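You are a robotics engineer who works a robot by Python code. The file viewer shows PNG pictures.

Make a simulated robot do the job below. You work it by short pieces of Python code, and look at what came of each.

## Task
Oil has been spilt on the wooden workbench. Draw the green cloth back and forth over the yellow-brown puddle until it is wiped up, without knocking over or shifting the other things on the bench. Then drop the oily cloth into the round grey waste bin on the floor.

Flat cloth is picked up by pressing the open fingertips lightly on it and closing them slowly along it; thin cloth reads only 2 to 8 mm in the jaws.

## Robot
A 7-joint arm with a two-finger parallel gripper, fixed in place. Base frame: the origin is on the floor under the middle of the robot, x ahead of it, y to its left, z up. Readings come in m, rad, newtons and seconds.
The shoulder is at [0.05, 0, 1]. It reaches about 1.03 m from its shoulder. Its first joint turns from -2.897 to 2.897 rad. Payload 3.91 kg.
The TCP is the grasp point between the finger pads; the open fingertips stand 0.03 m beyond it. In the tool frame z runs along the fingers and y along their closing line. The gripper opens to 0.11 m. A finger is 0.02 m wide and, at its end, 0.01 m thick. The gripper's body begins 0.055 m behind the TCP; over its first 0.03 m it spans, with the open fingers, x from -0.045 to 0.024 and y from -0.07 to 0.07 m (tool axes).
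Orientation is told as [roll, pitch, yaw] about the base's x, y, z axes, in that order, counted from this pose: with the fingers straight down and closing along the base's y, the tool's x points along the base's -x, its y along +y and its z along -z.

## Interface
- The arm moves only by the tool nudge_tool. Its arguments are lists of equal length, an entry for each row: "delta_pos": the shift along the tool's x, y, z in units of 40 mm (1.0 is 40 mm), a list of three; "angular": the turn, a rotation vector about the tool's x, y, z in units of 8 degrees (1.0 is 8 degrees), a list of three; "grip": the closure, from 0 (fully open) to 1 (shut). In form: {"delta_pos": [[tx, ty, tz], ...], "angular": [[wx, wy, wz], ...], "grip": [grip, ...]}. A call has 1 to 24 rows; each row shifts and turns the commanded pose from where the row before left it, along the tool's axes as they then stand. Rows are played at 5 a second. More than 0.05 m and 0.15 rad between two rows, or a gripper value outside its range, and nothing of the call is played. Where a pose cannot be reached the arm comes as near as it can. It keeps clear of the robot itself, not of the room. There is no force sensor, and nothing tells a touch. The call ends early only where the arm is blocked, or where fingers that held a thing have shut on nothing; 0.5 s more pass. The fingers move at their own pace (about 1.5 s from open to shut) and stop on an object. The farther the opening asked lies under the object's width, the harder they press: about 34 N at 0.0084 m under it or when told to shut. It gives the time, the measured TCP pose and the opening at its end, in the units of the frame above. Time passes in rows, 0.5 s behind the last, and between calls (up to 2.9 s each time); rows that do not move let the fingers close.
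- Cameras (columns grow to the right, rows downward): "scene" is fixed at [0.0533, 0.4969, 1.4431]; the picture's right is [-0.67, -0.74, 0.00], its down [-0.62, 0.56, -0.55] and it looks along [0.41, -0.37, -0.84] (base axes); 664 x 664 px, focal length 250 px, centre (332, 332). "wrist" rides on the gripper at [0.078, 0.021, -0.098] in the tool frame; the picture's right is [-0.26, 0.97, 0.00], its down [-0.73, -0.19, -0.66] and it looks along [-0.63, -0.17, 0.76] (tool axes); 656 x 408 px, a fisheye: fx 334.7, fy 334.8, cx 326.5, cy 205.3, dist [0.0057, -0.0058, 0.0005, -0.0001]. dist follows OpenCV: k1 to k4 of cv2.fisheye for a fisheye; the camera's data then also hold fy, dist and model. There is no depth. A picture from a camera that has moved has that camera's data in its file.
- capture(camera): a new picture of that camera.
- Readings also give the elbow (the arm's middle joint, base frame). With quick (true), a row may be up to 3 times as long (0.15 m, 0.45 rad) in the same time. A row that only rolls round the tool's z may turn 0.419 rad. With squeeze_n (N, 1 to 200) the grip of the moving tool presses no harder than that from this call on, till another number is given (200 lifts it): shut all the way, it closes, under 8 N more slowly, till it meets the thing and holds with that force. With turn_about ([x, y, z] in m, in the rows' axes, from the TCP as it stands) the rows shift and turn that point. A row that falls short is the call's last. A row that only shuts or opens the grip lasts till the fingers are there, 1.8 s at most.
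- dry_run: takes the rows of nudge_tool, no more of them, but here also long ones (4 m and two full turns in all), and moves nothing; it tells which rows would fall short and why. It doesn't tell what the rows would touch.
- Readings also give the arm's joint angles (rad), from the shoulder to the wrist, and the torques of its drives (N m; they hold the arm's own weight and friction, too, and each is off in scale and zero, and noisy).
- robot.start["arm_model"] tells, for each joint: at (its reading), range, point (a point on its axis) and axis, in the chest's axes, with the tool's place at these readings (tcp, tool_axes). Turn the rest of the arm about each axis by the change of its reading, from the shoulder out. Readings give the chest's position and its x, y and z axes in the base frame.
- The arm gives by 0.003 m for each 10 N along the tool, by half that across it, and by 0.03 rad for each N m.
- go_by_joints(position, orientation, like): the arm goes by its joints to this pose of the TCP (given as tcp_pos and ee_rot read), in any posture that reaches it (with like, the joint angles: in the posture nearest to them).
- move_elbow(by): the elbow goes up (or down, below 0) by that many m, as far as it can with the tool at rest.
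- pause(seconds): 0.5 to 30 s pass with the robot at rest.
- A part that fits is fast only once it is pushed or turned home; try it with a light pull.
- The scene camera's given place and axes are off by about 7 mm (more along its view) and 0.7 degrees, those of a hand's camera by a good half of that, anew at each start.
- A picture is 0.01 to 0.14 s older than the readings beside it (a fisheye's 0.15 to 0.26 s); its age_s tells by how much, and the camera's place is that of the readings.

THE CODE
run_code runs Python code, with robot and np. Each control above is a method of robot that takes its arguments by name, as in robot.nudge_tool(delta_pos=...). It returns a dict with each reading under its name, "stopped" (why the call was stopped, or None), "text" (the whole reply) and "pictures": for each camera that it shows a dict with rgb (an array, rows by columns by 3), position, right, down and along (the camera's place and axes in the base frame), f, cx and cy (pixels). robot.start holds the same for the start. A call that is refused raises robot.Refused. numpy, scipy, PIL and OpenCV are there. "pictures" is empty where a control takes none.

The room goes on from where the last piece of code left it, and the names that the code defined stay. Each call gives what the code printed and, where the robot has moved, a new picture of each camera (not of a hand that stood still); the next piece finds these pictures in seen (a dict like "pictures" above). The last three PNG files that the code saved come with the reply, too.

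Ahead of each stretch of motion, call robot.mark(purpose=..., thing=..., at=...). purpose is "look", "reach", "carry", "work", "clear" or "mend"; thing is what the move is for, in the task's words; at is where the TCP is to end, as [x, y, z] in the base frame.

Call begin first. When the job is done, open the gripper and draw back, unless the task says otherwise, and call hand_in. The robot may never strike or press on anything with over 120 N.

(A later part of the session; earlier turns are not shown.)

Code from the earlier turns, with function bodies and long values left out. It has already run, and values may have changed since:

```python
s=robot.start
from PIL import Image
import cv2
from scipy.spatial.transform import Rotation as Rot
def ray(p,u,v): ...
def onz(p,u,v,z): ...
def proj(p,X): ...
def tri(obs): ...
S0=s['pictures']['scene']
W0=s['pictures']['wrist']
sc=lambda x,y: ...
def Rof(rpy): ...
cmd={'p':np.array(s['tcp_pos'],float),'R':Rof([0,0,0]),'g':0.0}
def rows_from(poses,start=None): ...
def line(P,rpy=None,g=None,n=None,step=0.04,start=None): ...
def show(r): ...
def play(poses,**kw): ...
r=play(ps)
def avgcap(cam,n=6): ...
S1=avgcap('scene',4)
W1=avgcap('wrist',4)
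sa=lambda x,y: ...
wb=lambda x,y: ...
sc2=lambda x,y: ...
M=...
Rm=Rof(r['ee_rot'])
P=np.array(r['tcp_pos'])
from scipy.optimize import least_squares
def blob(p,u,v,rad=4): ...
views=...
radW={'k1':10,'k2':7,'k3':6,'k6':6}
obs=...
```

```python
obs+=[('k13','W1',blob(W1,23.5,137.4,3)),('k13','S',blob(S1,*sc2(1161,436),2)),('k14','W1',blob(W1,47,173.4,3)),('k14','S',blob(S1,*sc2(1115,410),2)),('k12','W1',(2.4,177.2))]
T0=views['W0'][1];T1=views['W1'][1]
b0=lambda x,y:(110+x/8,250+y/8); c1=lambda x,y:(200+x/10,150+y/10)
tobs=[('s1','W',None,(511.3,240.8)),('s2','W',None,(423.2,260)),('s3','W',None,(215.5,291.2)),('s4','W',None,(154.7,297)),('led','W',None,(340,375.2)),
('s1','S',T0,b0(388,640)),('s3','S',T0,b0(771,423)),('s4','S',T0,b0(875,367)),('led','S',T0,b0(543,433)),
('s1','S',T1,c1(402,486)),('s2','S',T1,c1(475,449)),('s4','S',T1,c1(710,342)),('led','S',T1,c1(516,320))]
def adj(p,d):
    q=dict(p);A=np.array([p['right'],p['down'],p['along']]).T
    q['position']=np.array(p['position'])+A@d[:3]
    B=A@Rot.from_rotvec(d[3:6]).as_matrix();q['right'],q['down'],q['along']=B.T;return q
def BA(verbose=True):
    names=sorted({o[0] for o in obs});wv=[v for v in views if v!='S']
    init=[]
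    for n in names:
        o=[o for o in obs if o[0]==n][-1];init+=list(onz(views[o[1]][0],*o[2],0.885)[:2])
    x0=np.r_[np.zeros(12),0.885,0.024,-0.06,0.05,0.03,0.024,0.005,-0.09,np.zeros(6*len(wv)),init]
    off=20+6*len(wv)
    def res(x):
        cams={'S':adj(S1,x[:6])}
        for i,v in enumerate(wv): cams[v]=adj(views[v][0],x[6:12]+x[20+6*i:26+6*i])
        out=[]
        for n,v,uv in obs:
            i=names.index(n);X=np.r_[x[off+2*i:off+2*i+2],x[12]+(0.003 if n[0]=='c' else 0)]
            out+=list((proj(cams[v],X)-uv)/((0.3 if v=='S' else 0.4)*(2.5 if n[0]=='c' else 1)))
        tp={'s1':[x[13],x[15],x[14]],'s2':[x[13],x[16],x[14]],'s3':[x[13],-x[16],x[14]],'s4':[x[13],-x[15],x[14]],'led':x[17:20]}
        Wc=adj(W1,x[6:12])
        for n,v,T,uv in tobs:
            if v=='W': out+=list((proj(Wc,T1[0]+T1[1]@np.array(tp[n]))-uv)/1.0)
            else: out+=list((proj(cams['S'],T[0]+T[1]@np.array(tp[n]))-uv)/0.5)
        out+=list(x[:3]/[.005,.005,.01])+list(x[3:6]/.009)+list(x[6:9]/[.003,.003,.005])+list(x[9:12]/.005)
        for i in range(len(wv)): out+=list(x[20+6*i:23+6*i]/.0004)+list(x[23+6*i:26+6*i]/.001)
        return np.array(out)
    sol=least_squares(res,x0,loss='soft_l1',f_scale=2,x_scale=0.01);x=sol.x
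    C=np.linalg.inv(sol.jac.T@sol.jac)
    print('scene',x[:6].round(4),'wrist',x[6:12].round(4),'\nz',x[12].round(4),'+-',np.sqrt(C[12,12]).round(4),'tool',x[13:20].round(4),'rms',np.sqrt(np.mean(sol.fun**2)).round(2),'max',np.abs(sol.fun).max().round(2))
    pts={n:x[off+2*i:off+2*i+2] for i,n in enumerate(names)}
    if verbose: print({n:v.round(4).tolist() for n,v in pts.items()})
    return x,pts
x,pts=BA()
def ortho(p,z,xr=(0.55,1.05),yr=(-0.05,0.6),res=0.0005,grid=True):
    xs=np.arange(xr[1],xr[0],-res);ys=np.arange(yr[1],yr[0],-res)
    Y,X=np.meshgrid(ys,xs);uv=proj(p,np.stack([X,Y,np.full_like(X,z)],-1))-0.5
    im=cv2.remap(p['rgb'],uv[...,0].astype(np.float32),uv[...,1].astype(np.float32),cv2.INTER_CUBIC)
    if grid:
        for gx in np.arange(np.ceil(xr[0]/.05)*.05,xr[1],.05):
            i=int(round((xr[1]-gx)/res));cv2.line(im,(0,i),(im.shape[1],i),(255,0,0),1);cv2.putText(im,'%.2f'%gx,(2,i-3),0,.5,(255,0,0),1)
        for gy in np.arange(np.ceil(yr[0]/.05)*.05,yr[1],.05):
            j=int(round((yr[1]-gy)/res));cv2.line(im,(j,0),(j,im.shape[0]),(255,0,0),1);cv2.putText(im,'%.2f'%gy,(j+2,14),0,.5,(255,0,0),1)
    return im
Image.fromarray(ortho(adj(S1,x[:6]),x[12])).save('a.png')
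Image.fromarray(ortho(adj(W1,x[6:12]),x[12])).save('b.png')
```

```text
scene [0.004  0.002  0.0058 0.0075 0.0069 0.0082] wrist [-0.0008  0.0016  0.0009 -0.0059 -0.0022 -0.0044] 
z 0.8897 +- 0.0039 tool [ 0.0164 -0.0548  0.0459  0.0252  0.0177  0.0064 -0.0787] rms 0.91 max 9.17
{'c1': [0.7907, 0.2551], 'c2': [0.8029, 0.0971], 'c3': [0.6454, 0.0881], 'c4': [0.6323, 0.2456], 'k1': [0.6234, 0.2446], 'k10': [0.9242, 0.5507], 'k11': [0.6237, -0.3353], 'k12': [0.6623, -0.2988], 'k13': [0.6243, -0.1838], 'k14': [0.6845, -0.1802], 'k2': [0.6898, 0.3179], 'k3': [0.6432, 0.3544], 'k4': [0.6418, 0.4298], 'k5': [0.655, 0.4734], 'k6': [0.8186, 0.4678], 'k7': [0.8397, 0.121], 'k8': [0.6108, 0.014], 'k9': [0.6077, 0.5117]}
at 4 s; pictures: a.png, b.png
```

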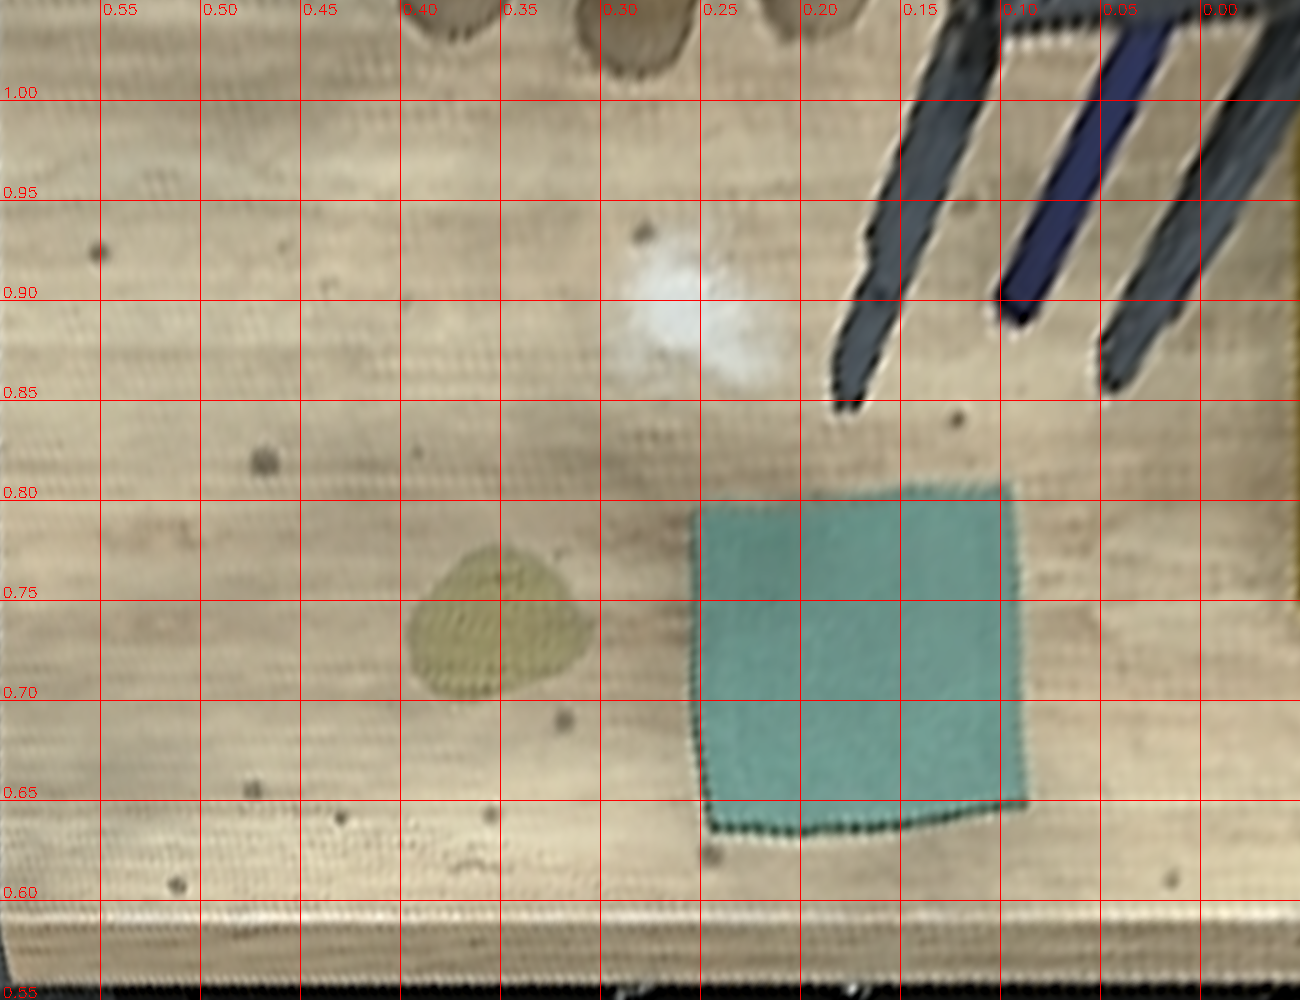

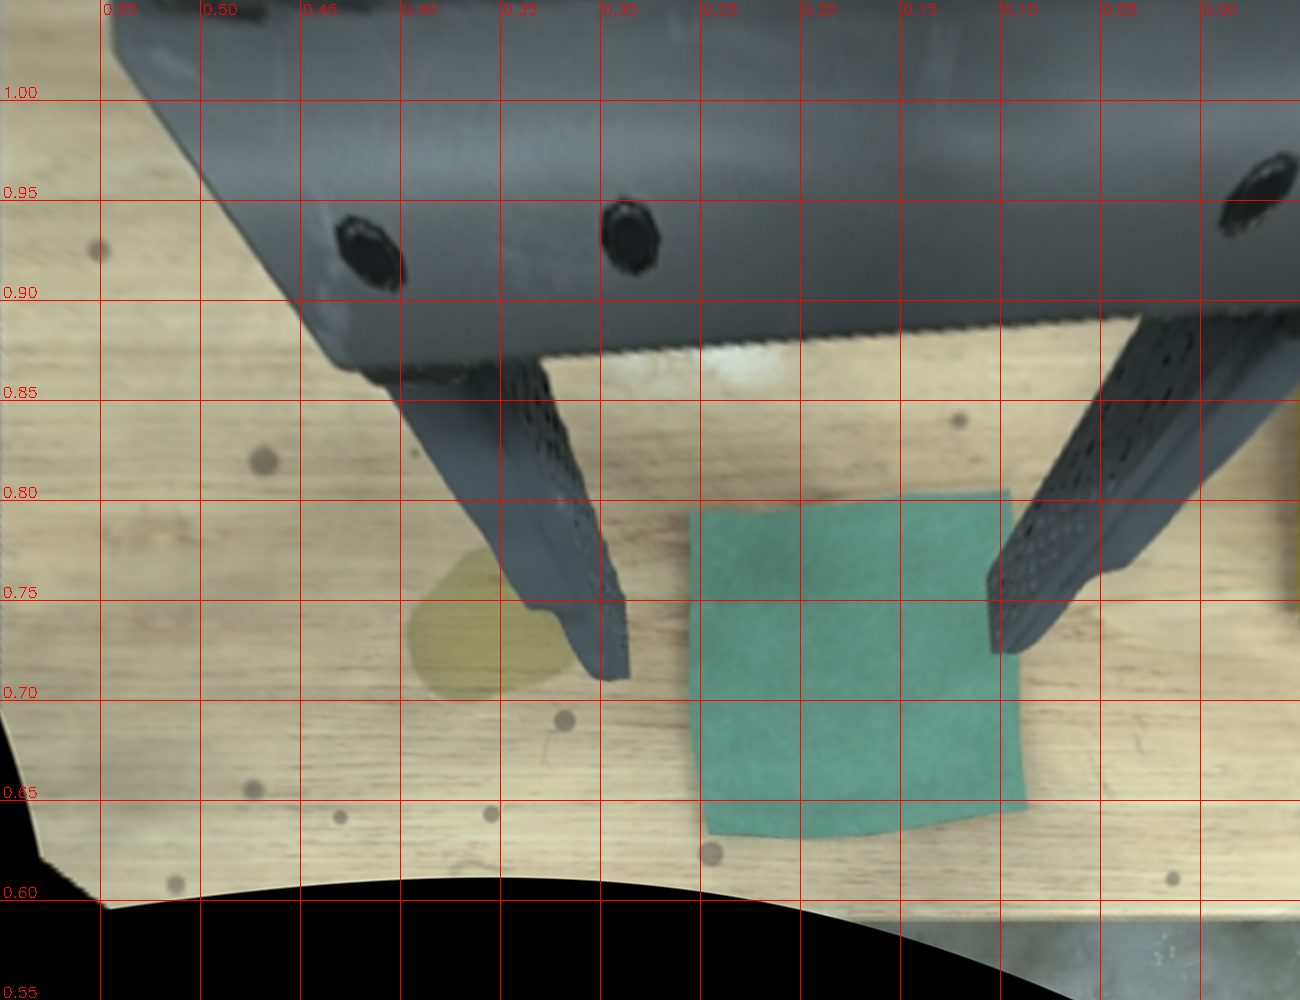

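```python
tgt=[0.718,0.172,0.942]
robot.mark(purpose='reach',thing='green cloth',at=tgt)
r=play(line(tgt,g=0.3,n=8))
W2=avgcap('wrist',4)
views['W2']=(W2,(np.array(r['tcp_pos']),Rof(r['ee_rot'])))
Wc=adj(W2,x[6:12])
im=cv2.resize(W2['rgb'],None,fx=2.5,fy=2.5,interpolation=cv2.INTER_CUBIC)
for n,v in pts.items():
    uv=proj(Wc,np.r_[v,x[12]+(0.003 if n[0]=='c' else 0)]);print(n,uv.round(1))
    cv2.circle(im,tuple(int(a) for a in uv*2.5),2,(255,0,0),-1)
Image.fromarray(im).save('a.png')
```

```text
{'t': 5.7, 'stopped': None, 'tcp_pos': [0.7179, 0.1735, 0.9428], 'ee_rot': [0.005, 0.0, 0.069], 'finger_gap': 0.0769, 'joint angles': [-0.316, 0.74, -0.108, 1.279, 0.086, 1.127, 0.131], 'joint torques': [0.23, -19.85, -1.37, -14.06, 0.15, 0.33, -0.12], 'elbow': [0.345, 0.0918, 1.2837]}
cmd [0.718 0.172 0.942]
c1 [475.  208.5]
c2 [242.7 253.5]
c3 [124.   35.1]
c4 [460.3 -69.7]
k1 [453.  -87.9]
k10 [666.5 252.3]
k11 [-92.3 173.5]
k12 [-72.2 191.9]
k13 [-66.4 140.9]
k14 [-36.1 188.4]
k2 [583.2  49.2]
k3 [632.2 -23.7]
k4 [696.2  -4. ]
k5 [719.5  23.3]
k6 [665.2 194.8]
k7 [289.8 278.1]
k8 [18.6 33.3]
k9 [741.3 -22.9]
at 6 s; pictures: scene, wrist, a.png
```

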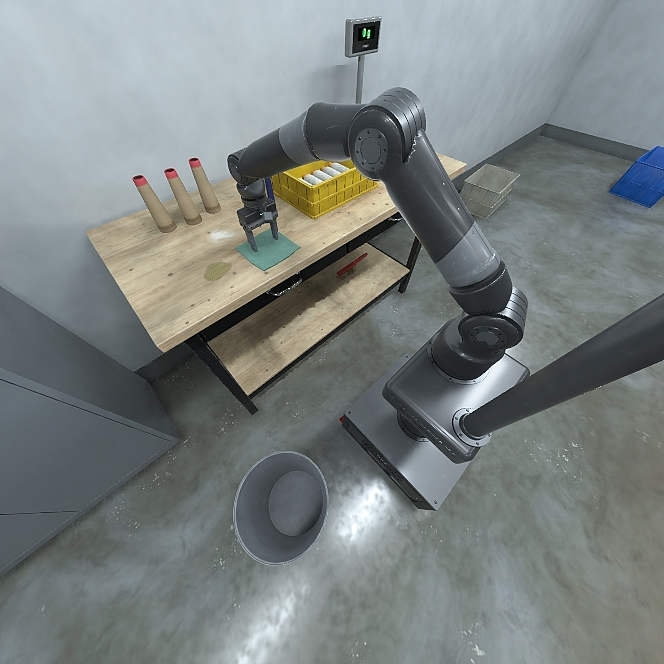

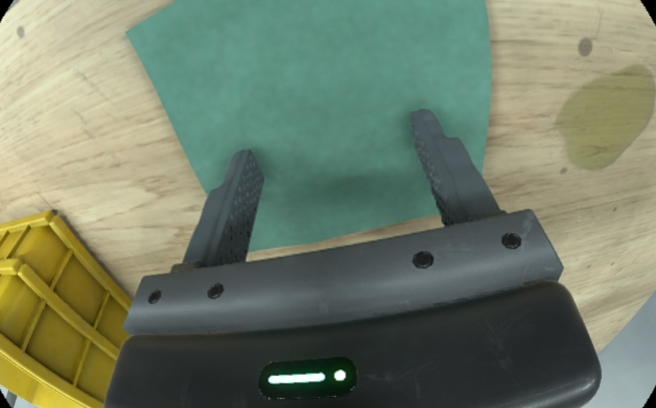

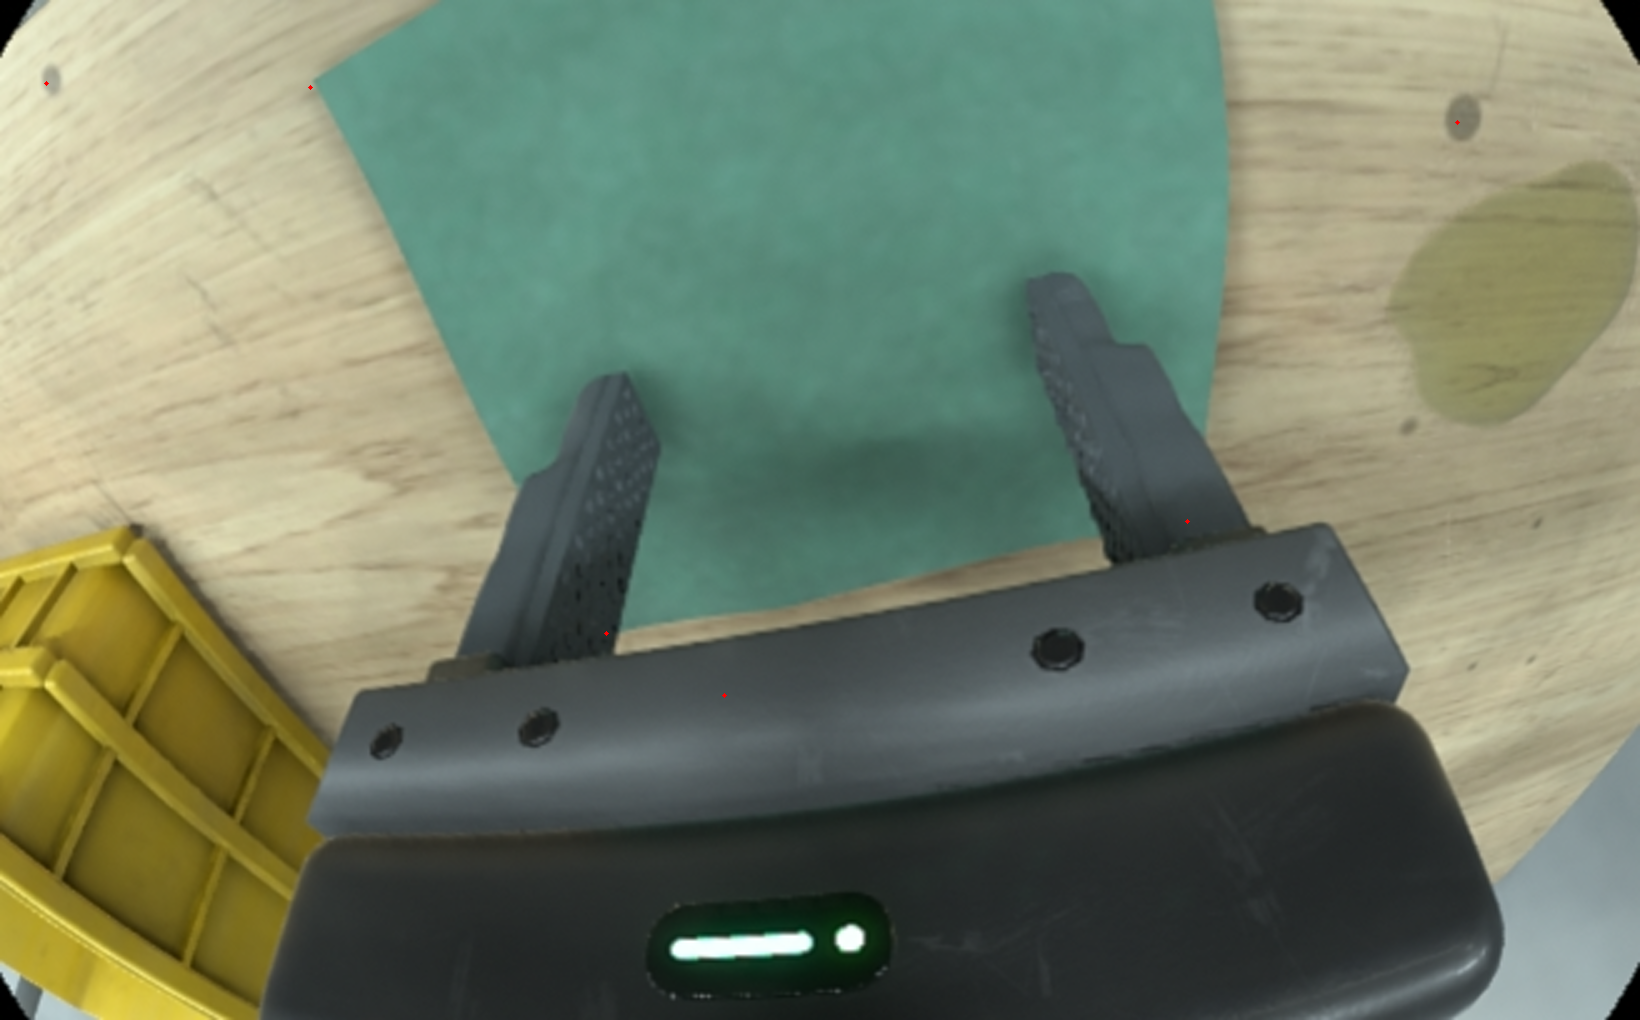

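```python
obs+=[('k2','W2',blob(W2,585,47,10)),('k8','W2',blob(W2,20.5,32,7)),('c3','W2',(314/2.5,79/2.5))]
x,pts=BA(False)
S2=avgcap('scene',4)
Image.fromarray(S2['rgb']).crop((210,180,310,280)).resize((1000,1000),Image.BICUBIC).save('c.png')
T2=views['W2'][1];Sc=adj(S1,x[:6])
for q in ([x[13],x[15],x[14]],[x[13],x[16],x[14]],[x[13],-x[15],x[14]],x[17:20],[.01,.0385,.03],[.01,-.0385,.03]):
    print((proj(Sc,T2[0]+T2[1]@np.array(q))-[210,180])*10)
for i in range(3):
    c=robot.capture(camera='wrist');print(c['text'], {k:v for k,v in c['pictures']['wrist'].items() if k in('position','along')})
print(tri([(adj(W1,x[6:12]),*blob(W1,*M['k2'][1],7)),(adj(W2,x[6:12]),*blob(W2,585,47,10))]))
print(tri([(adj(W1,x[6:12]),*blob(W1,*M['k8'][1],5)),(adj(W2,x[6:12]),*blob(W2,20.5,32,7))]))
```

```text
scene [0.0043 0.0012 0.0053 0.006  0.0073 0.0061] wrist [-0.0008  0.0015  0.0009 -0.0037 -0.0022 -0.0062] 
z 0.8895 +- 0.0039 tool [ 0.0164 -0.0545  0.0461  0.0253  0.0175  0.0064 -0.0784] rms 0.91 max 9.26
[411.63271843 475.73954102]
[469.08515206 445.62956491]
[656.55717821 347.3782312 ]
[503.9796784  344.66945669]
[487.35729139 693.63873363]
[672.24782833 587.09188569]
taken {'position': array([0.6408, 0.1884, 1.0406]), 'along': array([ 0.6436, -0.1211, -0.7558])}
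taken {'position': array([0.6408, 0.1884, 1.0406]), 'along': array([ 0.6436, -0.1211, -0.7558])}
taken {'position': array([0.6408, 0.1884, 1.0406]), 'along': array([ 0.6436, -0.1211, -0.7558])}
(array([0.6873, 0.3166, 0.8927]), [0.0002, 0.0002])
(array([0.6104, 0.0116, 0.8864]), [0.0005, 0.0005])
at 6 s; pictures: c.png
```

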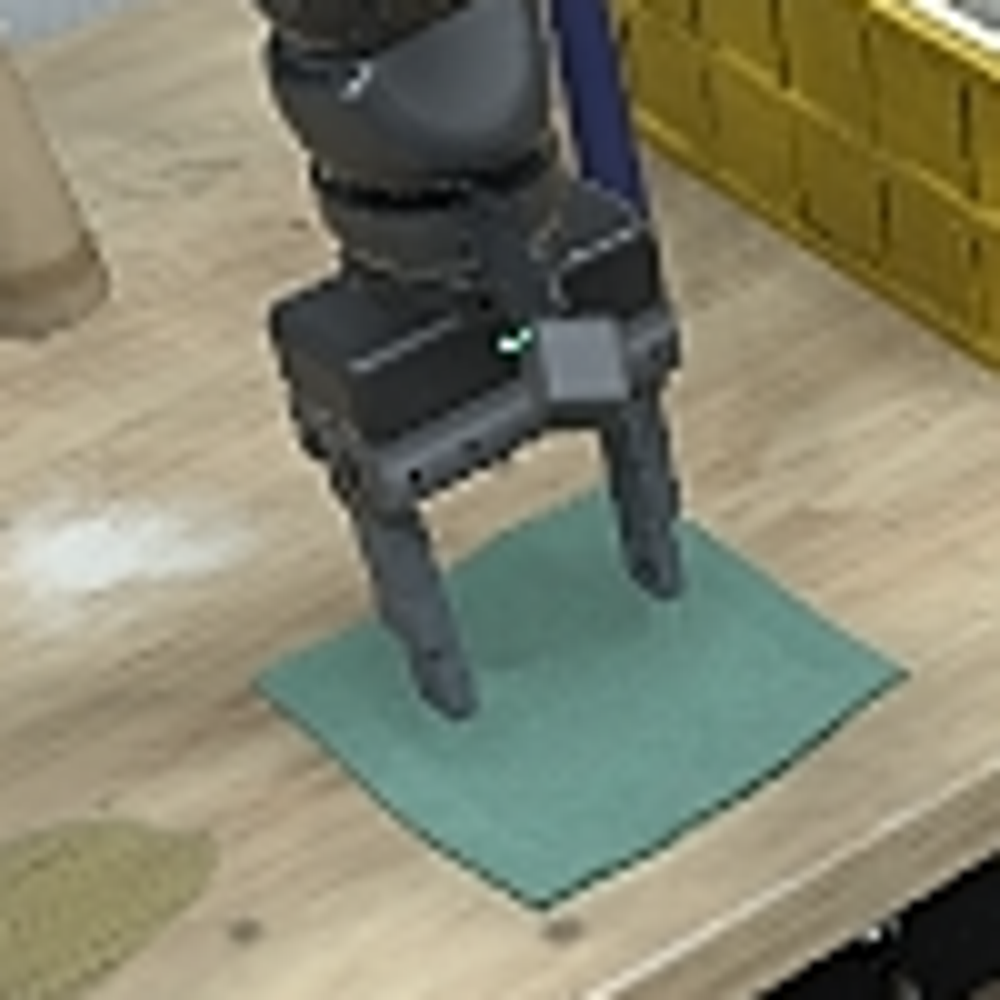

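```python
tgt=[0.718,0.172,0.9195]
robot.mark(purpose='reach',thing='green cloth',at=tgt)
r=play(line(tgt,n=5))
```

```text
{'t': 6.9, 'stopped': None, 'tcp_pos': [0.7181, 0.1729, 0.9328], 'ee_rot': [0.0, -0.002, 0.07], 'finger_gap': 0.0769, 'joint angles': [-0.318, 0.75, -0.11, 1.286, 0.084, 1.108, 0.134], 'joint torques': [0.81, -7.4, -0.79, -4.11, 0.33, -0.46, -0.12], 'elbow': [0.3512, 0.0934, 1.279]}
cmd [0.718  0.172  0.9195]
at 7 s; pictures: scene, wrist
```

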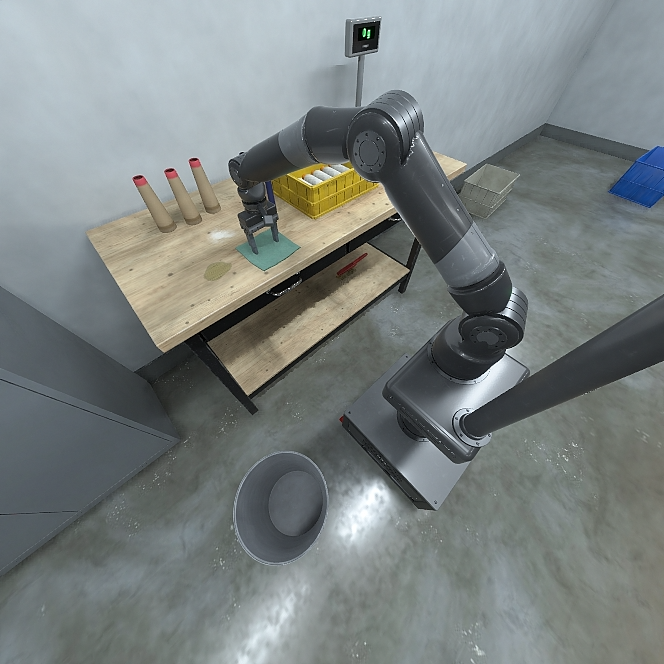

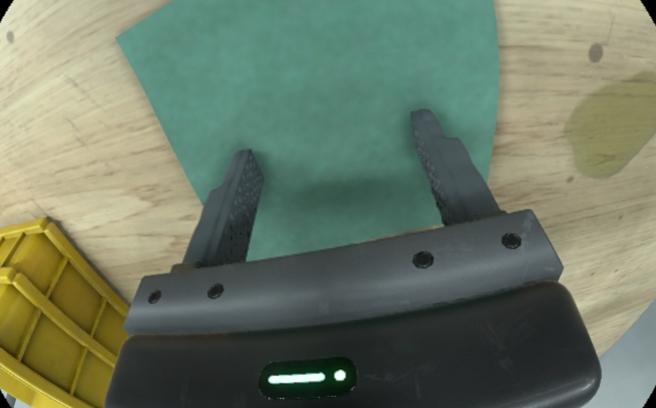

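```python
tgt=[0.718,0.172,0.929]
robot.mark(purpose='reach',thing='green cloth',at=[0.718,0.172,0.933])
r=play(line(tgt,n=2))
```

```text
{'t': 7.7, 'stopped': None, 'tcp_pos': [0.7182, 0.1728, 0.9333], 'ee_rot': [0.003, 0.002, 0.067], 'finger_gap': 0.0769, 'joint angles': [-0.316, 0.75, -0.108, 1.285, 0.084, 1.112, 0.133], 'joint torques': [0.89, -15.39, -1.03, -9.94, 0.32, 0.05, -0.15], 'elbow': [0.35, 0.0914, 1.2789]}
cmd [0.718 0.172 0.929]
at 8 s; pictures: scene, wrist
```

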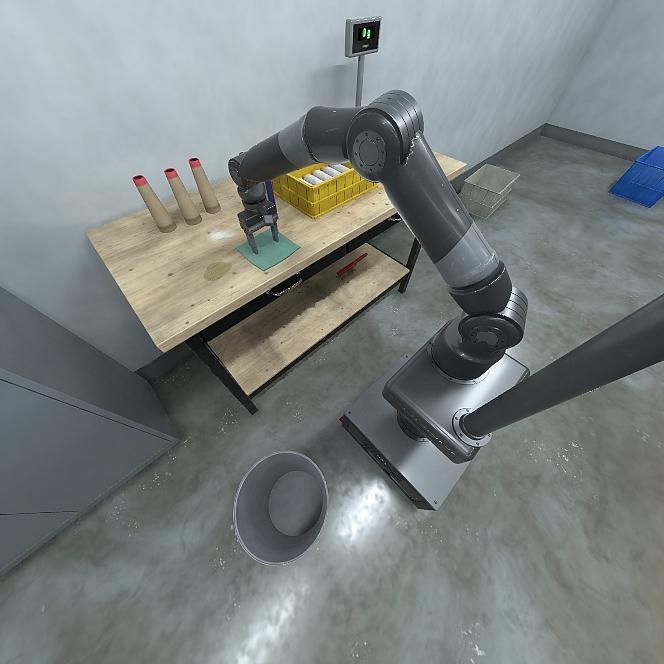

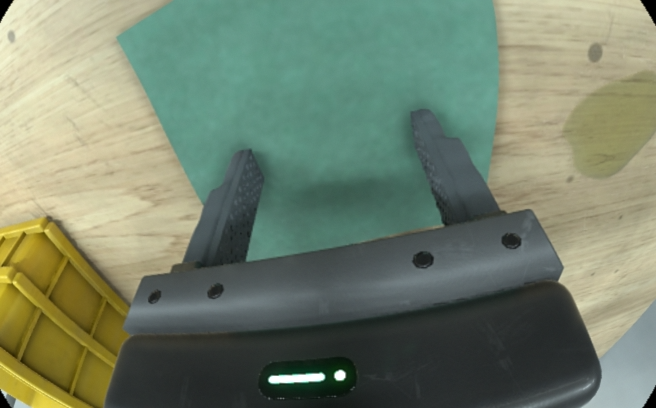

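```python
robot.mark(purpose='reach',thing='green cloth',at=[0.718,0.172,0.933])
r=play(line([0.718,0.172,0.930],g=1.0,n=14)+[(np.array([0.718,0.172,0.930]),cmd['R'],1.0)])
S3=avgcap('scene',3)
Image.fromarray(S3['rgb']).crop((190,190,320,300)).resize((1170,990),Image.BICUBIC).save('c.png')
```

```text
{'t': 13.7, 'stopped': None, 'tcp_pos': [0.7183, 0.1724, 0.9331], 'ee_rot': [-0.003, -0.006, 0.071], 'finger_gap': 0.008, 'joint angles': [-0.318, 0.749, -0.11, 1.286, 0.08, 1.108, 0.131], 'joint torques': [1.22, -16.38, -1.21, -9.71, -0.03, 0.42, -0.17], 'elbow': [0.3512, 0.0925, 1.2834]}
cmd [0.718 0.172 0.93 ]
at 14 s; pictures: scene, wrist, c.png
```

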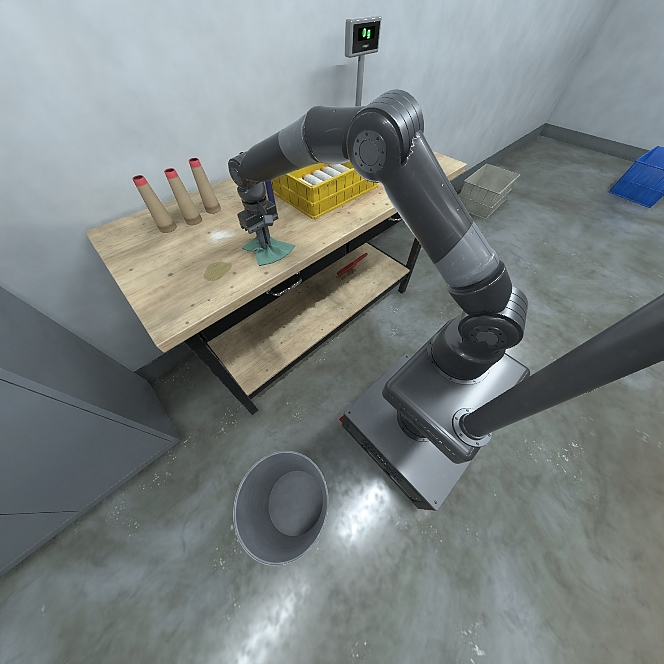

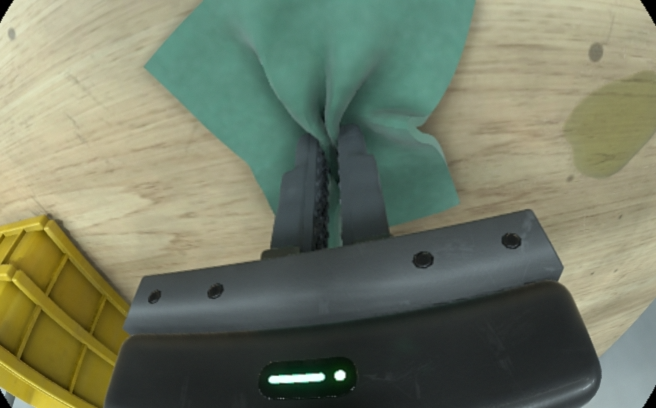

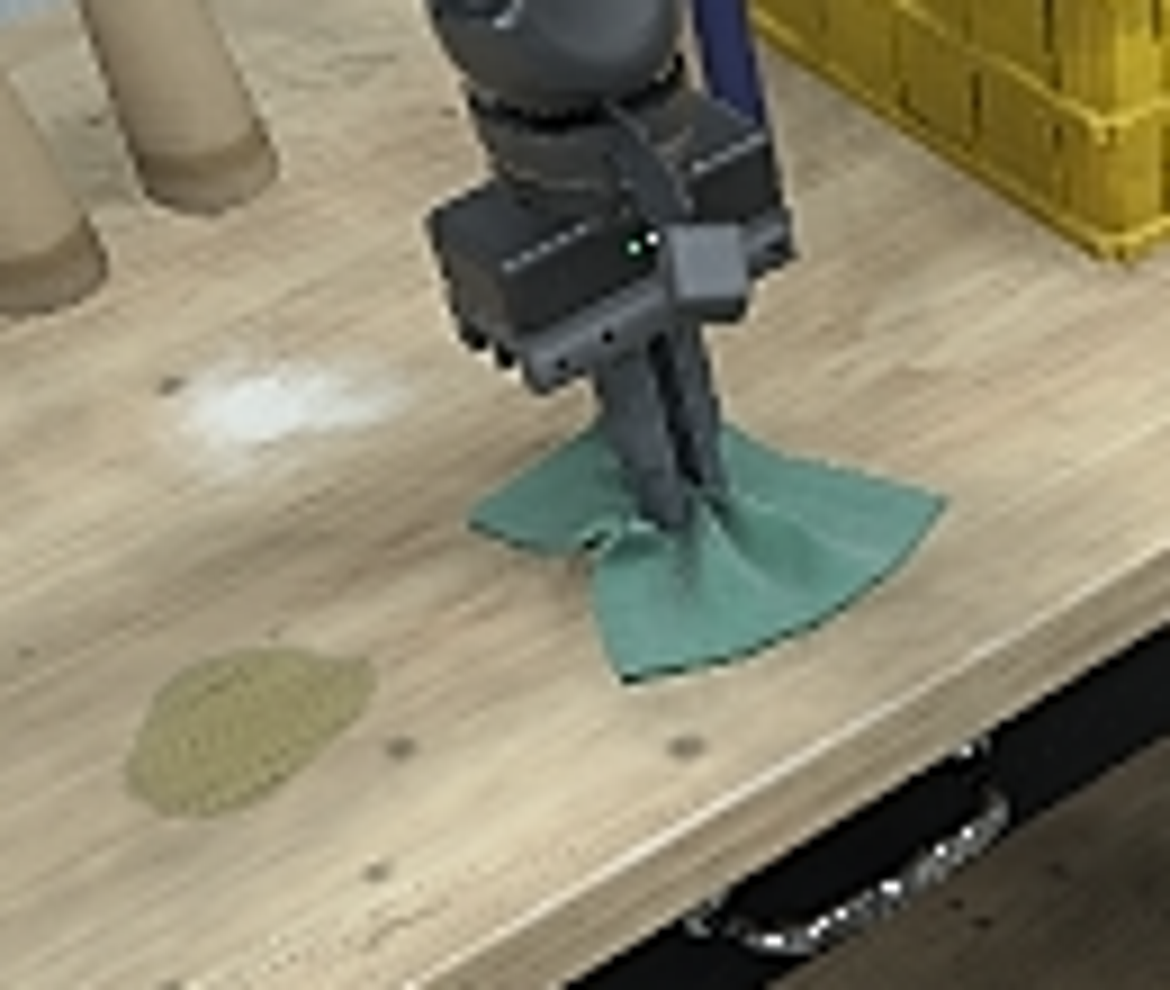

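```python
import inspect
def BAz(zfix):
    names=sorted({o[0] for o in obs});wv=[v for v in views if v!='S']
    off=20+6*len(wv)
    def res(x):
        cams={'S':adj(S1,x[:6])}
        for i,v in enumerate(wv): cams[v]=adj(views[v][0],x[6:12]+x[20+6*i:26+6*i])
        out=[(x[12]-zfix)/0.0005]
        for n,v,uv in obs:
            i=names.index(n);X=np.r_[x[off+2*i:off+2*i+2],x[12]+(0.003 if n[0]=='c' else 0)]
            out+=list((proj(cams[v],X)-uv)/((0.3 if v=='S' else 0.4)*(2.5 if n[0]=='c' else 1)))
        tp={'s1':[x[13],x[15],x[14]],'s2':[x[13],x[16],x[14]],'s3':[x[13],-x[16],x[14]],'s4':[x[13],-x[15],x[14]],'led':x[17:20]}
        Wc=adj(W1,x[6:12])
        for n,v,T,uv in tobs:
            if v=='W': out+=list((proj(Wc,T1[0]+T1[1]@np.array(tp[n]))-uv)/1.0)
            else: out+=list((proj(cams['S'],T[0]+T[1]@np.array(tp[n]))-uv)/0.5)
        out+=list(x[:3]/[.005,.005,.01])+list(x[3:6]/.009)+list(x[6:9]/[.003,.003,.005])+list(x[9:12]/.005)
        for i in range(len(wv)): out+=list(x[20+6*i:23+6*i]/.0007)+list(x[23+6*i:26+6*i]/.003)
        return np.array(out)
    sol=least_squares(res,x,loss='soft_l1',f_scale=2,x_scale=0.01)
    print(sol.x[:20].round(4),sol.cost);return sol.x
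xz=BAz(0.899)
Sc=adj(S3,xz[:6]);W3=avgcap('wrist',3)
a=ortho(Sc,xz[12],(0.58,0.92),(0.05,0.55));b=ortho(adj(W3,xz[6:12]),xz[12],(0.58,0.92),(0.05,0.55))
Image.fromarray(np.vstack([a,b])).save('a.png')
```

```text
[ 0.0055 -0.0013 -0.0028  0.0072  0.0079  0.0074 -0.0014  0.0054 -0.0078
 -0.0043 -0.0034 -0.0047  0.8989  0.0194 -0.0636  0.046   0.0252  0.0206
  0.0064 -0.0875] 27.576665883938233
at 14 s; pictures: a.png
```

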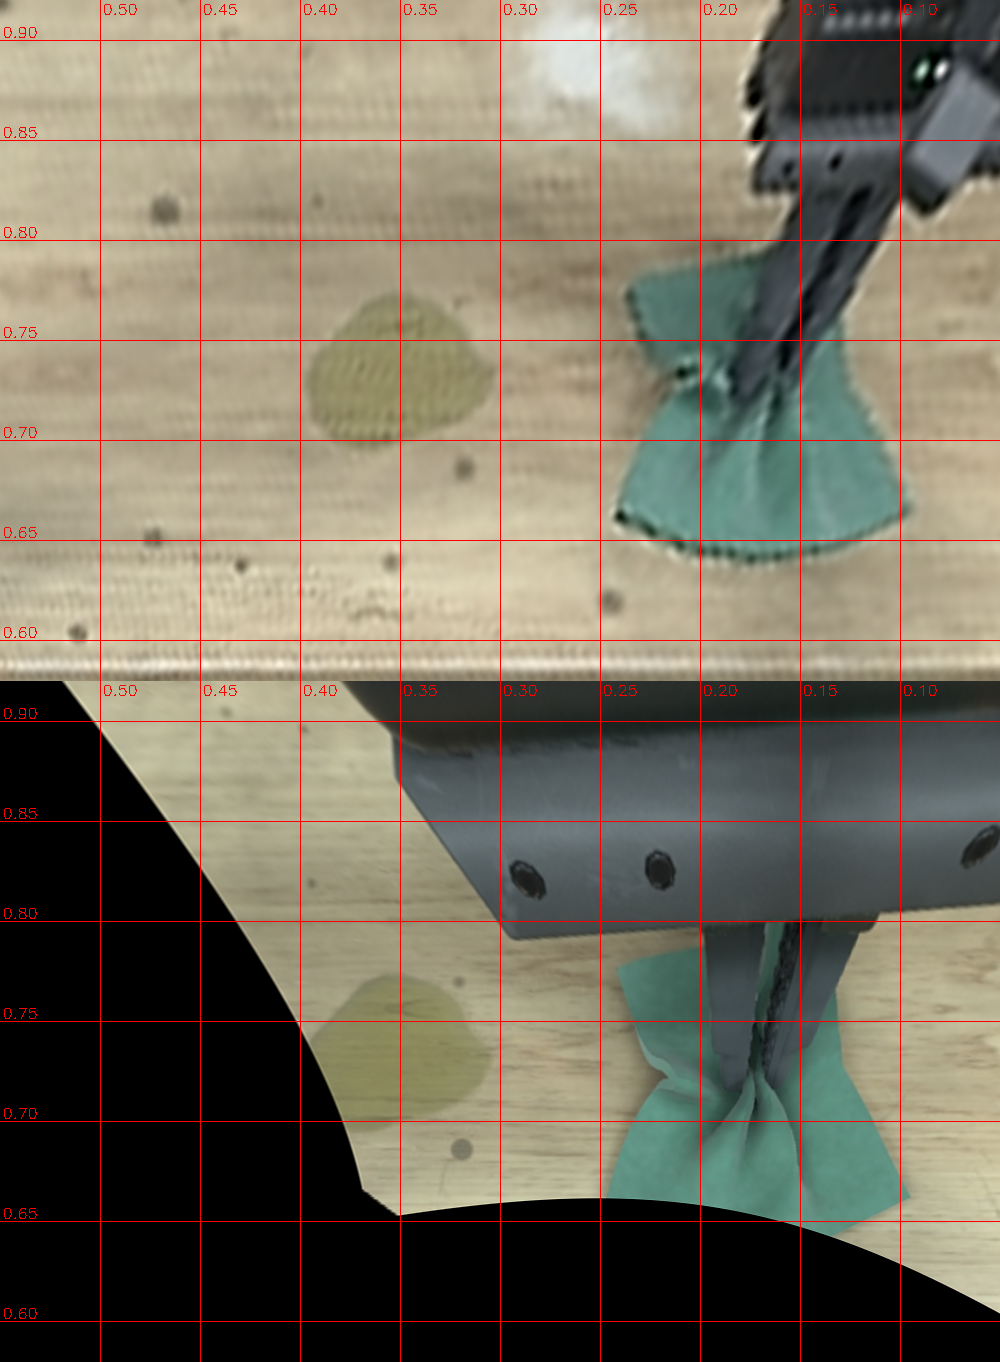

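```python
def strokes(lst,z):
    out=[];p=cmd['p'].copy()
    for (X,Y,n) in lst:
        for i in range(1,n+1):
            t=i/n;a=0.5-0.5*np.cos(np.pi*t);tb=min(1,t/0.4);b=3*tb*tb-2*tb**3
            out.append((np.array([p[0]+b*(X-p[0]),p[1]+a*(Y-p[1]),p[2]+b*(z-p[2])]),cmd['R'],1.0))
        p=out[-1][0].copy()
    return out
def look():
    global SL,WL
    SL=avgcap('scene',4);WL=avgcap('wrist',3)
    a=ortho(adj(SL,xz[:6]),xz[12],(0.58,0.92),(0.1,0.6),grid=False);b=ortho(adj(WL,xz[6:12]),xz[12],(0.58,0.92),(0.1,0.6),grid=False)
    im=np.vstack([a,b])
    for gy in np.arange(.15,.6,.05):
        j=int(round((.6-gy)/.0005))
        for o in (0,a.shape[0]): cv2.line(im,(j,o),(j,o+25),(255,0,0),1);cv2.putText(im,'%.2f'%gy,(j+2,o+14),0,.5,(255,0,0),1)
    for gx in np.arange(.6,.92,.05):
        for o in (0,a.shape[0]):
            i=o+int(round((.92-gx)/.0005));cv2.line(im,(0,i),(40,i),(255,0,0),1);cv2.putText(im,'%.2f'%gx,(2,i-3),0,.5,(255,0,0),1)
    Image.fromarray(im).save('a.png')
ps=strokes([(0.742,0.43,14),(0.724,0.245,10)],0.931)
print(robot.dry_run(**rows_from(ps))['text'])
robot.mark(purpose='work',thing='yellow-brown puddle',at=[0.724,0.245,0.933])
r=play(ps);look()
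```

```text
would fall short: row 14 (row 14: the arm is stretched; short by 0.004 m and 0.0 rad; another posture of the arm reaches the last pose)
{'t': 18.9, 'stopped': None, 'tcp_pos': [0.7248, 0.2465, 0.9337], 'ee_rot': [0.008, 0.0, 0.068], 'finger_gap': 0.0079, 'joint angles': [-0.417, 0.824, -0.126, 1.148, 0.106, 1.175, 0.22], 'joint torques': [2.59, -17.76, -2.15, -12.18, -0.59, 0.37, -0.15], 'elbow': [0.3584, 0.1316, 1.2548]}
cmd [0.724 0.245 0.931]
at 19 s; pictures: scene, wrist, a.png
```

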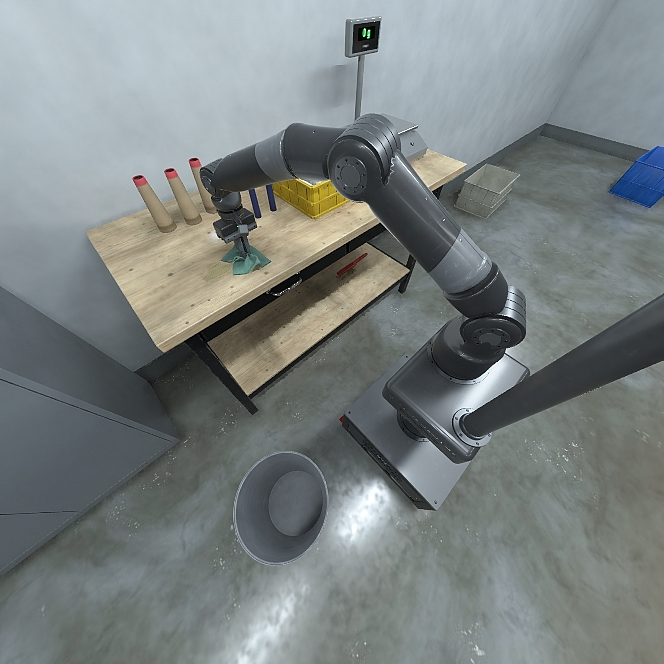

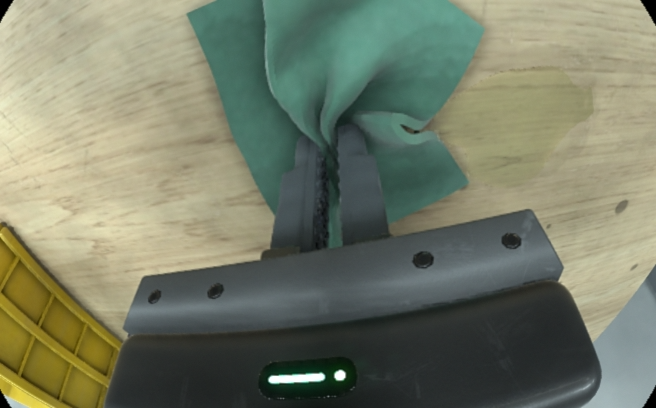

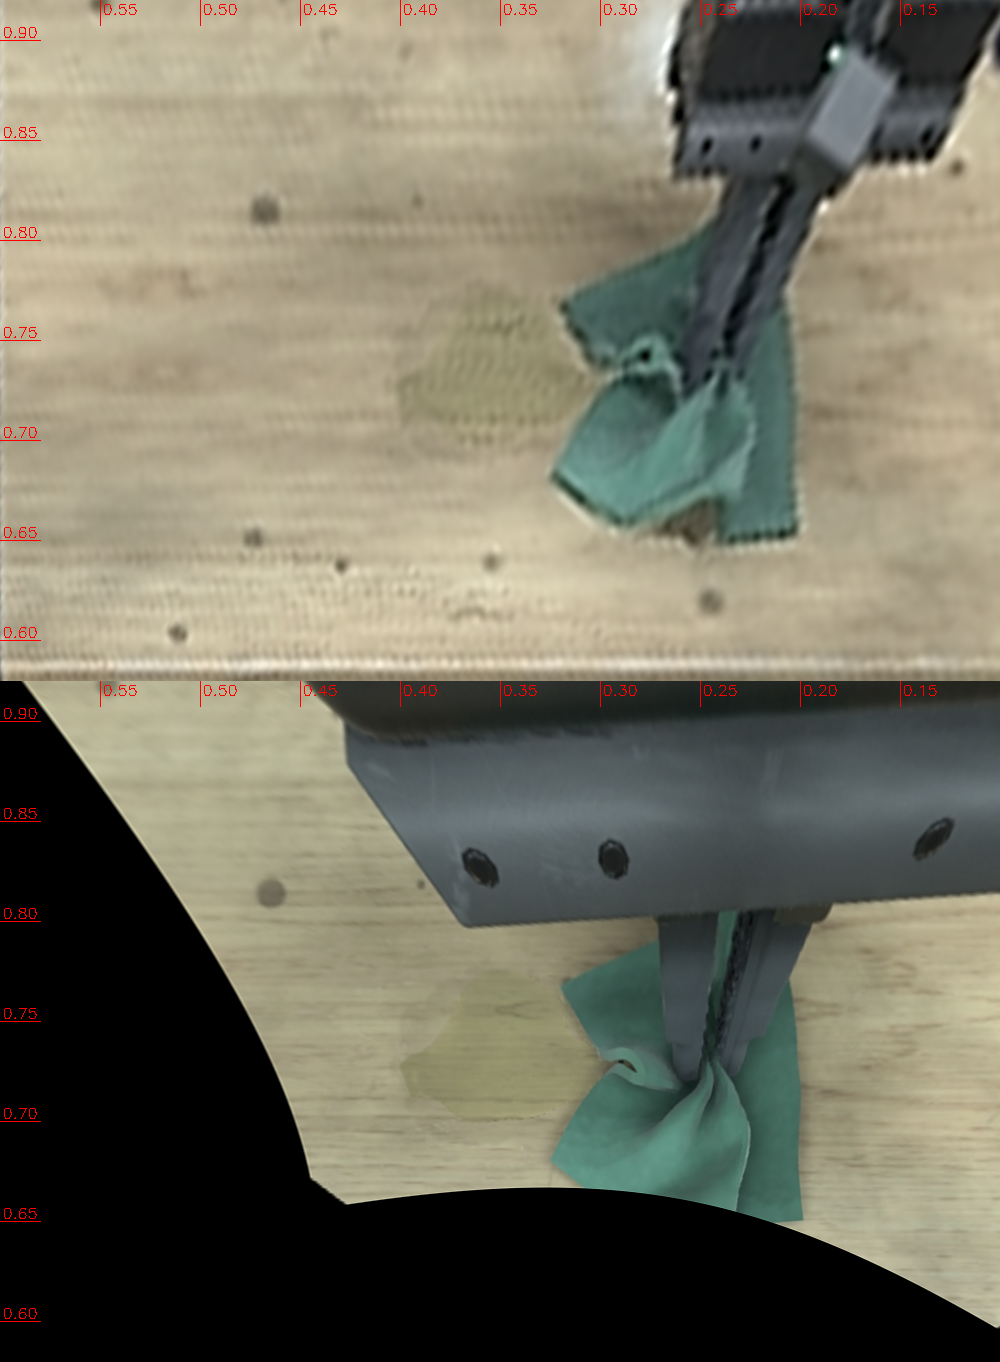

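```python
robot.mark(purpose='work',thing='yellow-brown puddle',at=[0.73,0.235,0.933])
for lst in ([(0.715,0.425,10),(0.748,0.275,9)],[(0.738,0.41,9),(0.73,0.235,10)]):
    ps=strokes(lst,0.931)
    t=robot.dry_run(**rows_from(ps))['text'];print(t)
    if 'every row' not in t: break
    r=play(ps)
    if r['stopped'] or r['finger_gap']<0.003: break
look()
```

```text
every row is in reach
{'t': 23.2, 'stopped': None, 'tcp_pos': [0.7484, 0.2758, 0.9337], 'ee_rot': [0.005, 0.001, 0.069], 'finger_gap': 0.0079, 'joint angles': [-0.424, 0.92, -0.105, 0.963, 0.093, 1.26, 0.262], 'joint torques': [2.58, -19.12, -2.03, -11.38, -0.56, 0.45, -0.19], 'elbow': [0.3781, 0.1429, 1.221]}
cmd [0.748 0.275 0.931]
every row is in reach
{'t': 27.2, 'stopped': None, 'tcp_pos': [0.7315, 0.2374, 0.9338], 'ee_rot': [0.006, 0.0, 0.07], 'finger_gap': 0.0079, 'joint angles': [-0.4, 0.831, -0.124, 1.134, 0.106, 1.178, 0.206], 'joint torques': [2.59, -17.42, -2.22, -10.48, -0.74, 0.41, -0.18], 'elbow': [0.3624, 0.1251, 1.2549]}
cmd [0.73  0.235 0.931]
at 27 s; pictures: scene, wrist, a.png
```

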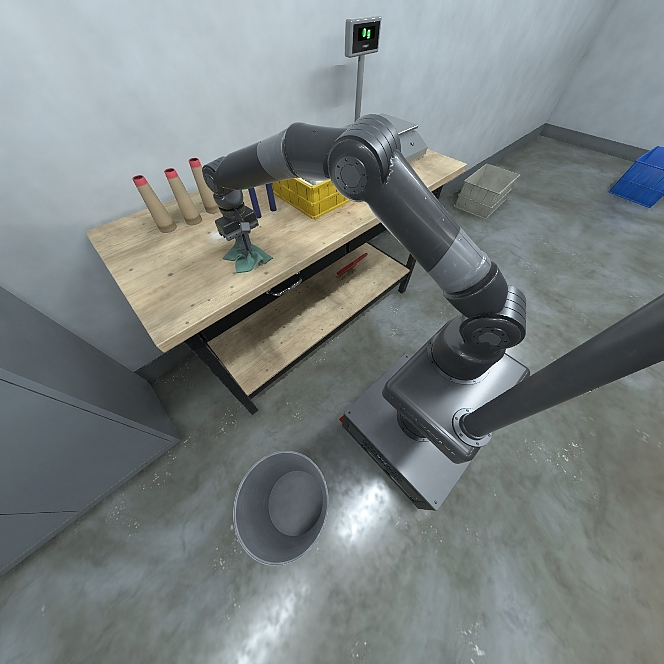

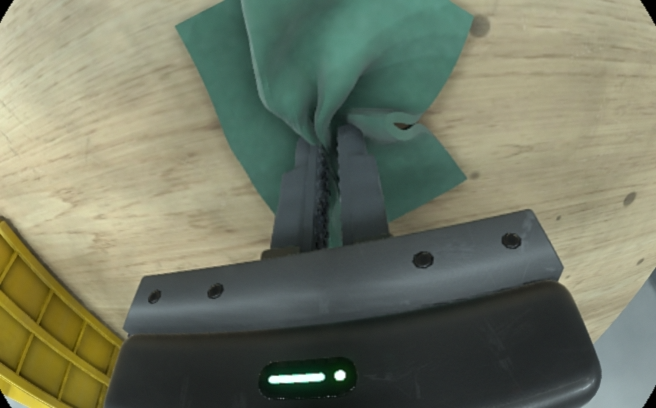

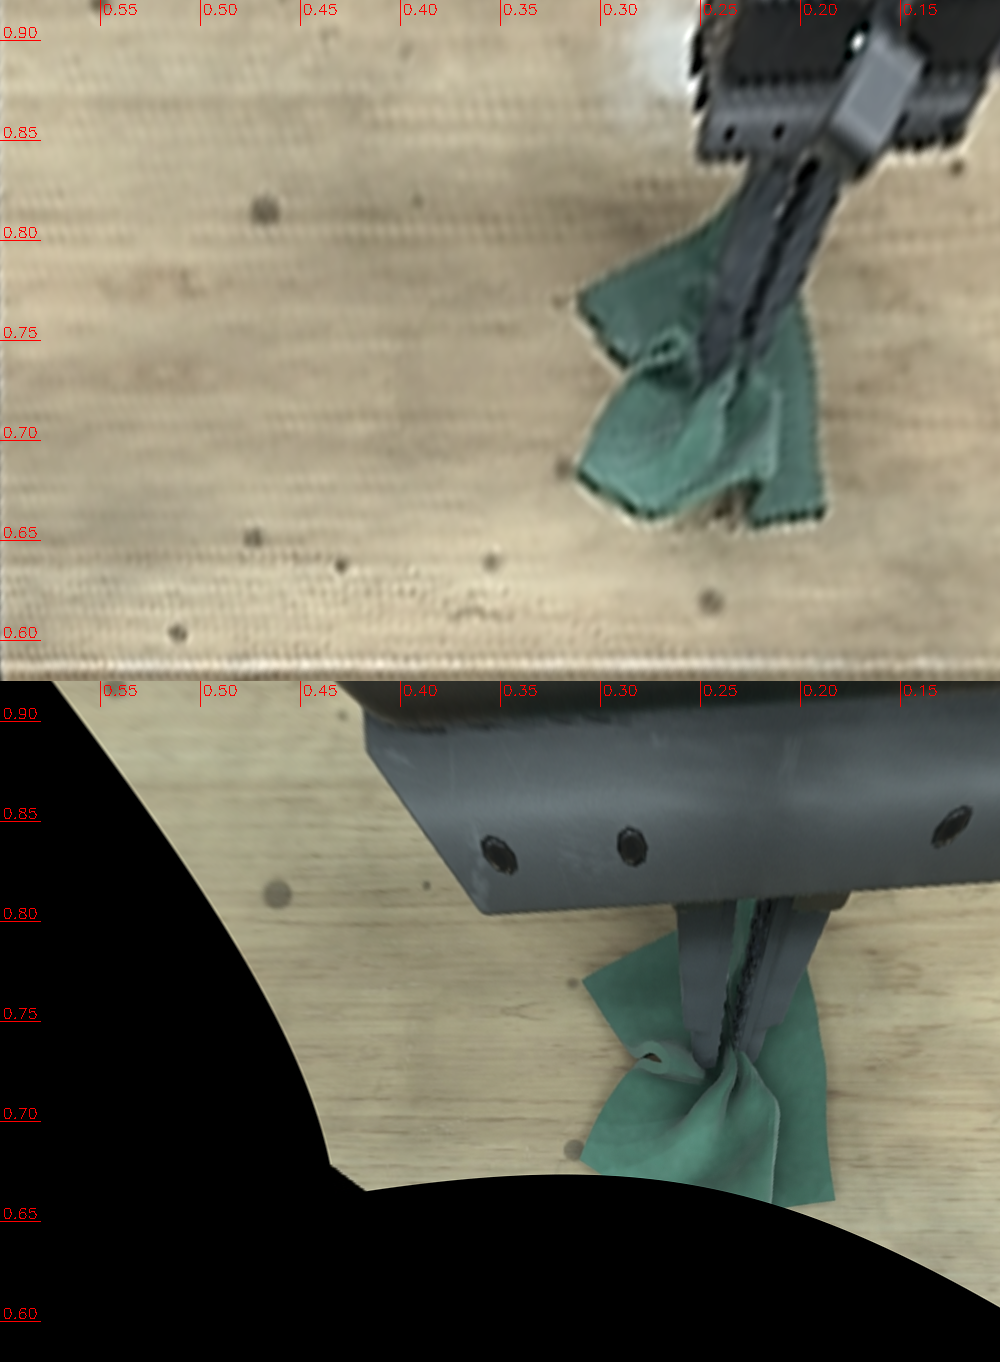

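```python
SA=avgcap('scene',10);WA=avgcap('wrist',10)
def yel(p,d):
    o=ortho(adj(p,d),xz[12],(0.62,0.85),(0.2,0.52),grid=False).astype(float)+1
    o=cv2.GaussianBlur(o,(0,0),2)
    yv=np.log(o[...,1]/o[...,2]);m=np.median(yv[200:300,120:200])
    return np.clip(128+(yv-m)*1200,0,255).astype(np.uint8)
Image.fromarray(np.vstack([np.hstack([yel(SL0,xz[:6]) for SL0 in (S3,SA)]),np.hstack([yel(w,xz[6:12]) for w in (W1,WA)])])).save('a.png')
c=WA['rgb'][0:260,400:656].astype(float);c=np.clip((c-c[60:180,90:220].mean((0,1)))*3+150,0,255).astype(np.uint8)
Image.fromarray(c).resize((1024,1040),Image.BICUBIC).save('b.png')
Sc=adj(SA,xz[:6])
bb=lambda x,y:(200+x/4,400+y/4)
rim=[(350,205),(430,228),(490,295),(515,400),(497,500),(440,595),(370,648),(290,662),(210,635),(155,560),(135,450),(155,350),(205,272),(275,222)]
bot=[(390,282),(450,305),(485,360),(490,420),(460,500),(380,546),(310,515),(275,430),(290,350),(330,302)]
def circ(q,z):
    P=np.array([onz(Sc,*bb(*a),z)[:2] for a in q]);A=np.c_[2*P,np.ones(len(P))];s_=np.linalg.lstsq(A,(P**2).sum(1),rcond=None)[0]
    return s_[:2].round(3),np.sqrt(s_[2]+s_[:2]@s_[:2]).round(3)
print('bottom',circ(bot,0.01))
for z in (.25,.3,.35,.4,.45,.5,.55,.6): print(z,circ(rim,z))
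print('base corners',[onz(Sc,u,v,z).round(3) for z in (.2,.3) for u,v in ((344,414),(437,509))])
print('pole foot',[onz(Sc,470,427,z).round(3) for z in (.7,.75,.8)],'pole edge',[onz(Sc,664,335,z).round(3) for z in (1.1,1.2,1.3)])
print('plate',[onz(Sc,u,v,.78).round(3) for u,v in ((384,392),(462,463),(530,370))])
Image.fromarray(SA['rgb']).crop((200,260,664,600)).resize((1392,1020),Image.BICUBIC).save('c.png')
```

```text
bottom (array([0.157, 0.623]), np.float64(0.129))
0.25 (array([0.174, 0.644]), np.float64(0.185))
0.3 (array([0.169, 0.638]), np.float64(0.178))
0.35 (array([0.164, 0.632]), np.float64(0.17))
0.4 (array([0.159, 0.625]), np.float64(0.162))
0.45 (array([0.154, 0.619]), np.float64(0.154))
0.5 (array([0.148, 0.613]), np.float64(0.147))
0.55 (array([0.143, 0.606]), np.float64(0.139))
0.6 (array([0.138, 0.6  ]), np.float64(0.131))
base corners [array([0.263, 0.211, 0.2  ]), array([-0.268,  0.199,  0.2  ]), array([0.246, 0.234, 0.3  ]), array([-0.242,  0.223,  0.3  ])]
pole foot [array([-0.094,  0.084,  0.7  ]), array([-0.085,  0.112,  0.75 ]), array([-0.075,  0.139,  0.8  ])] pole edge [array([-0.159, -0.066,  1.1  ]), array([-0.099,  0.095,  1.2  ]), array([-0.039,  0.257,  1.3  ])]
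plate [array([0.132, 0.219, 0.78 ]), array([-0.109,  0.216,  0.78 ]), array([-0.114, -0.145,  0.78 ])]
at 27 s; pictures: a.png, b.png, c.png
```

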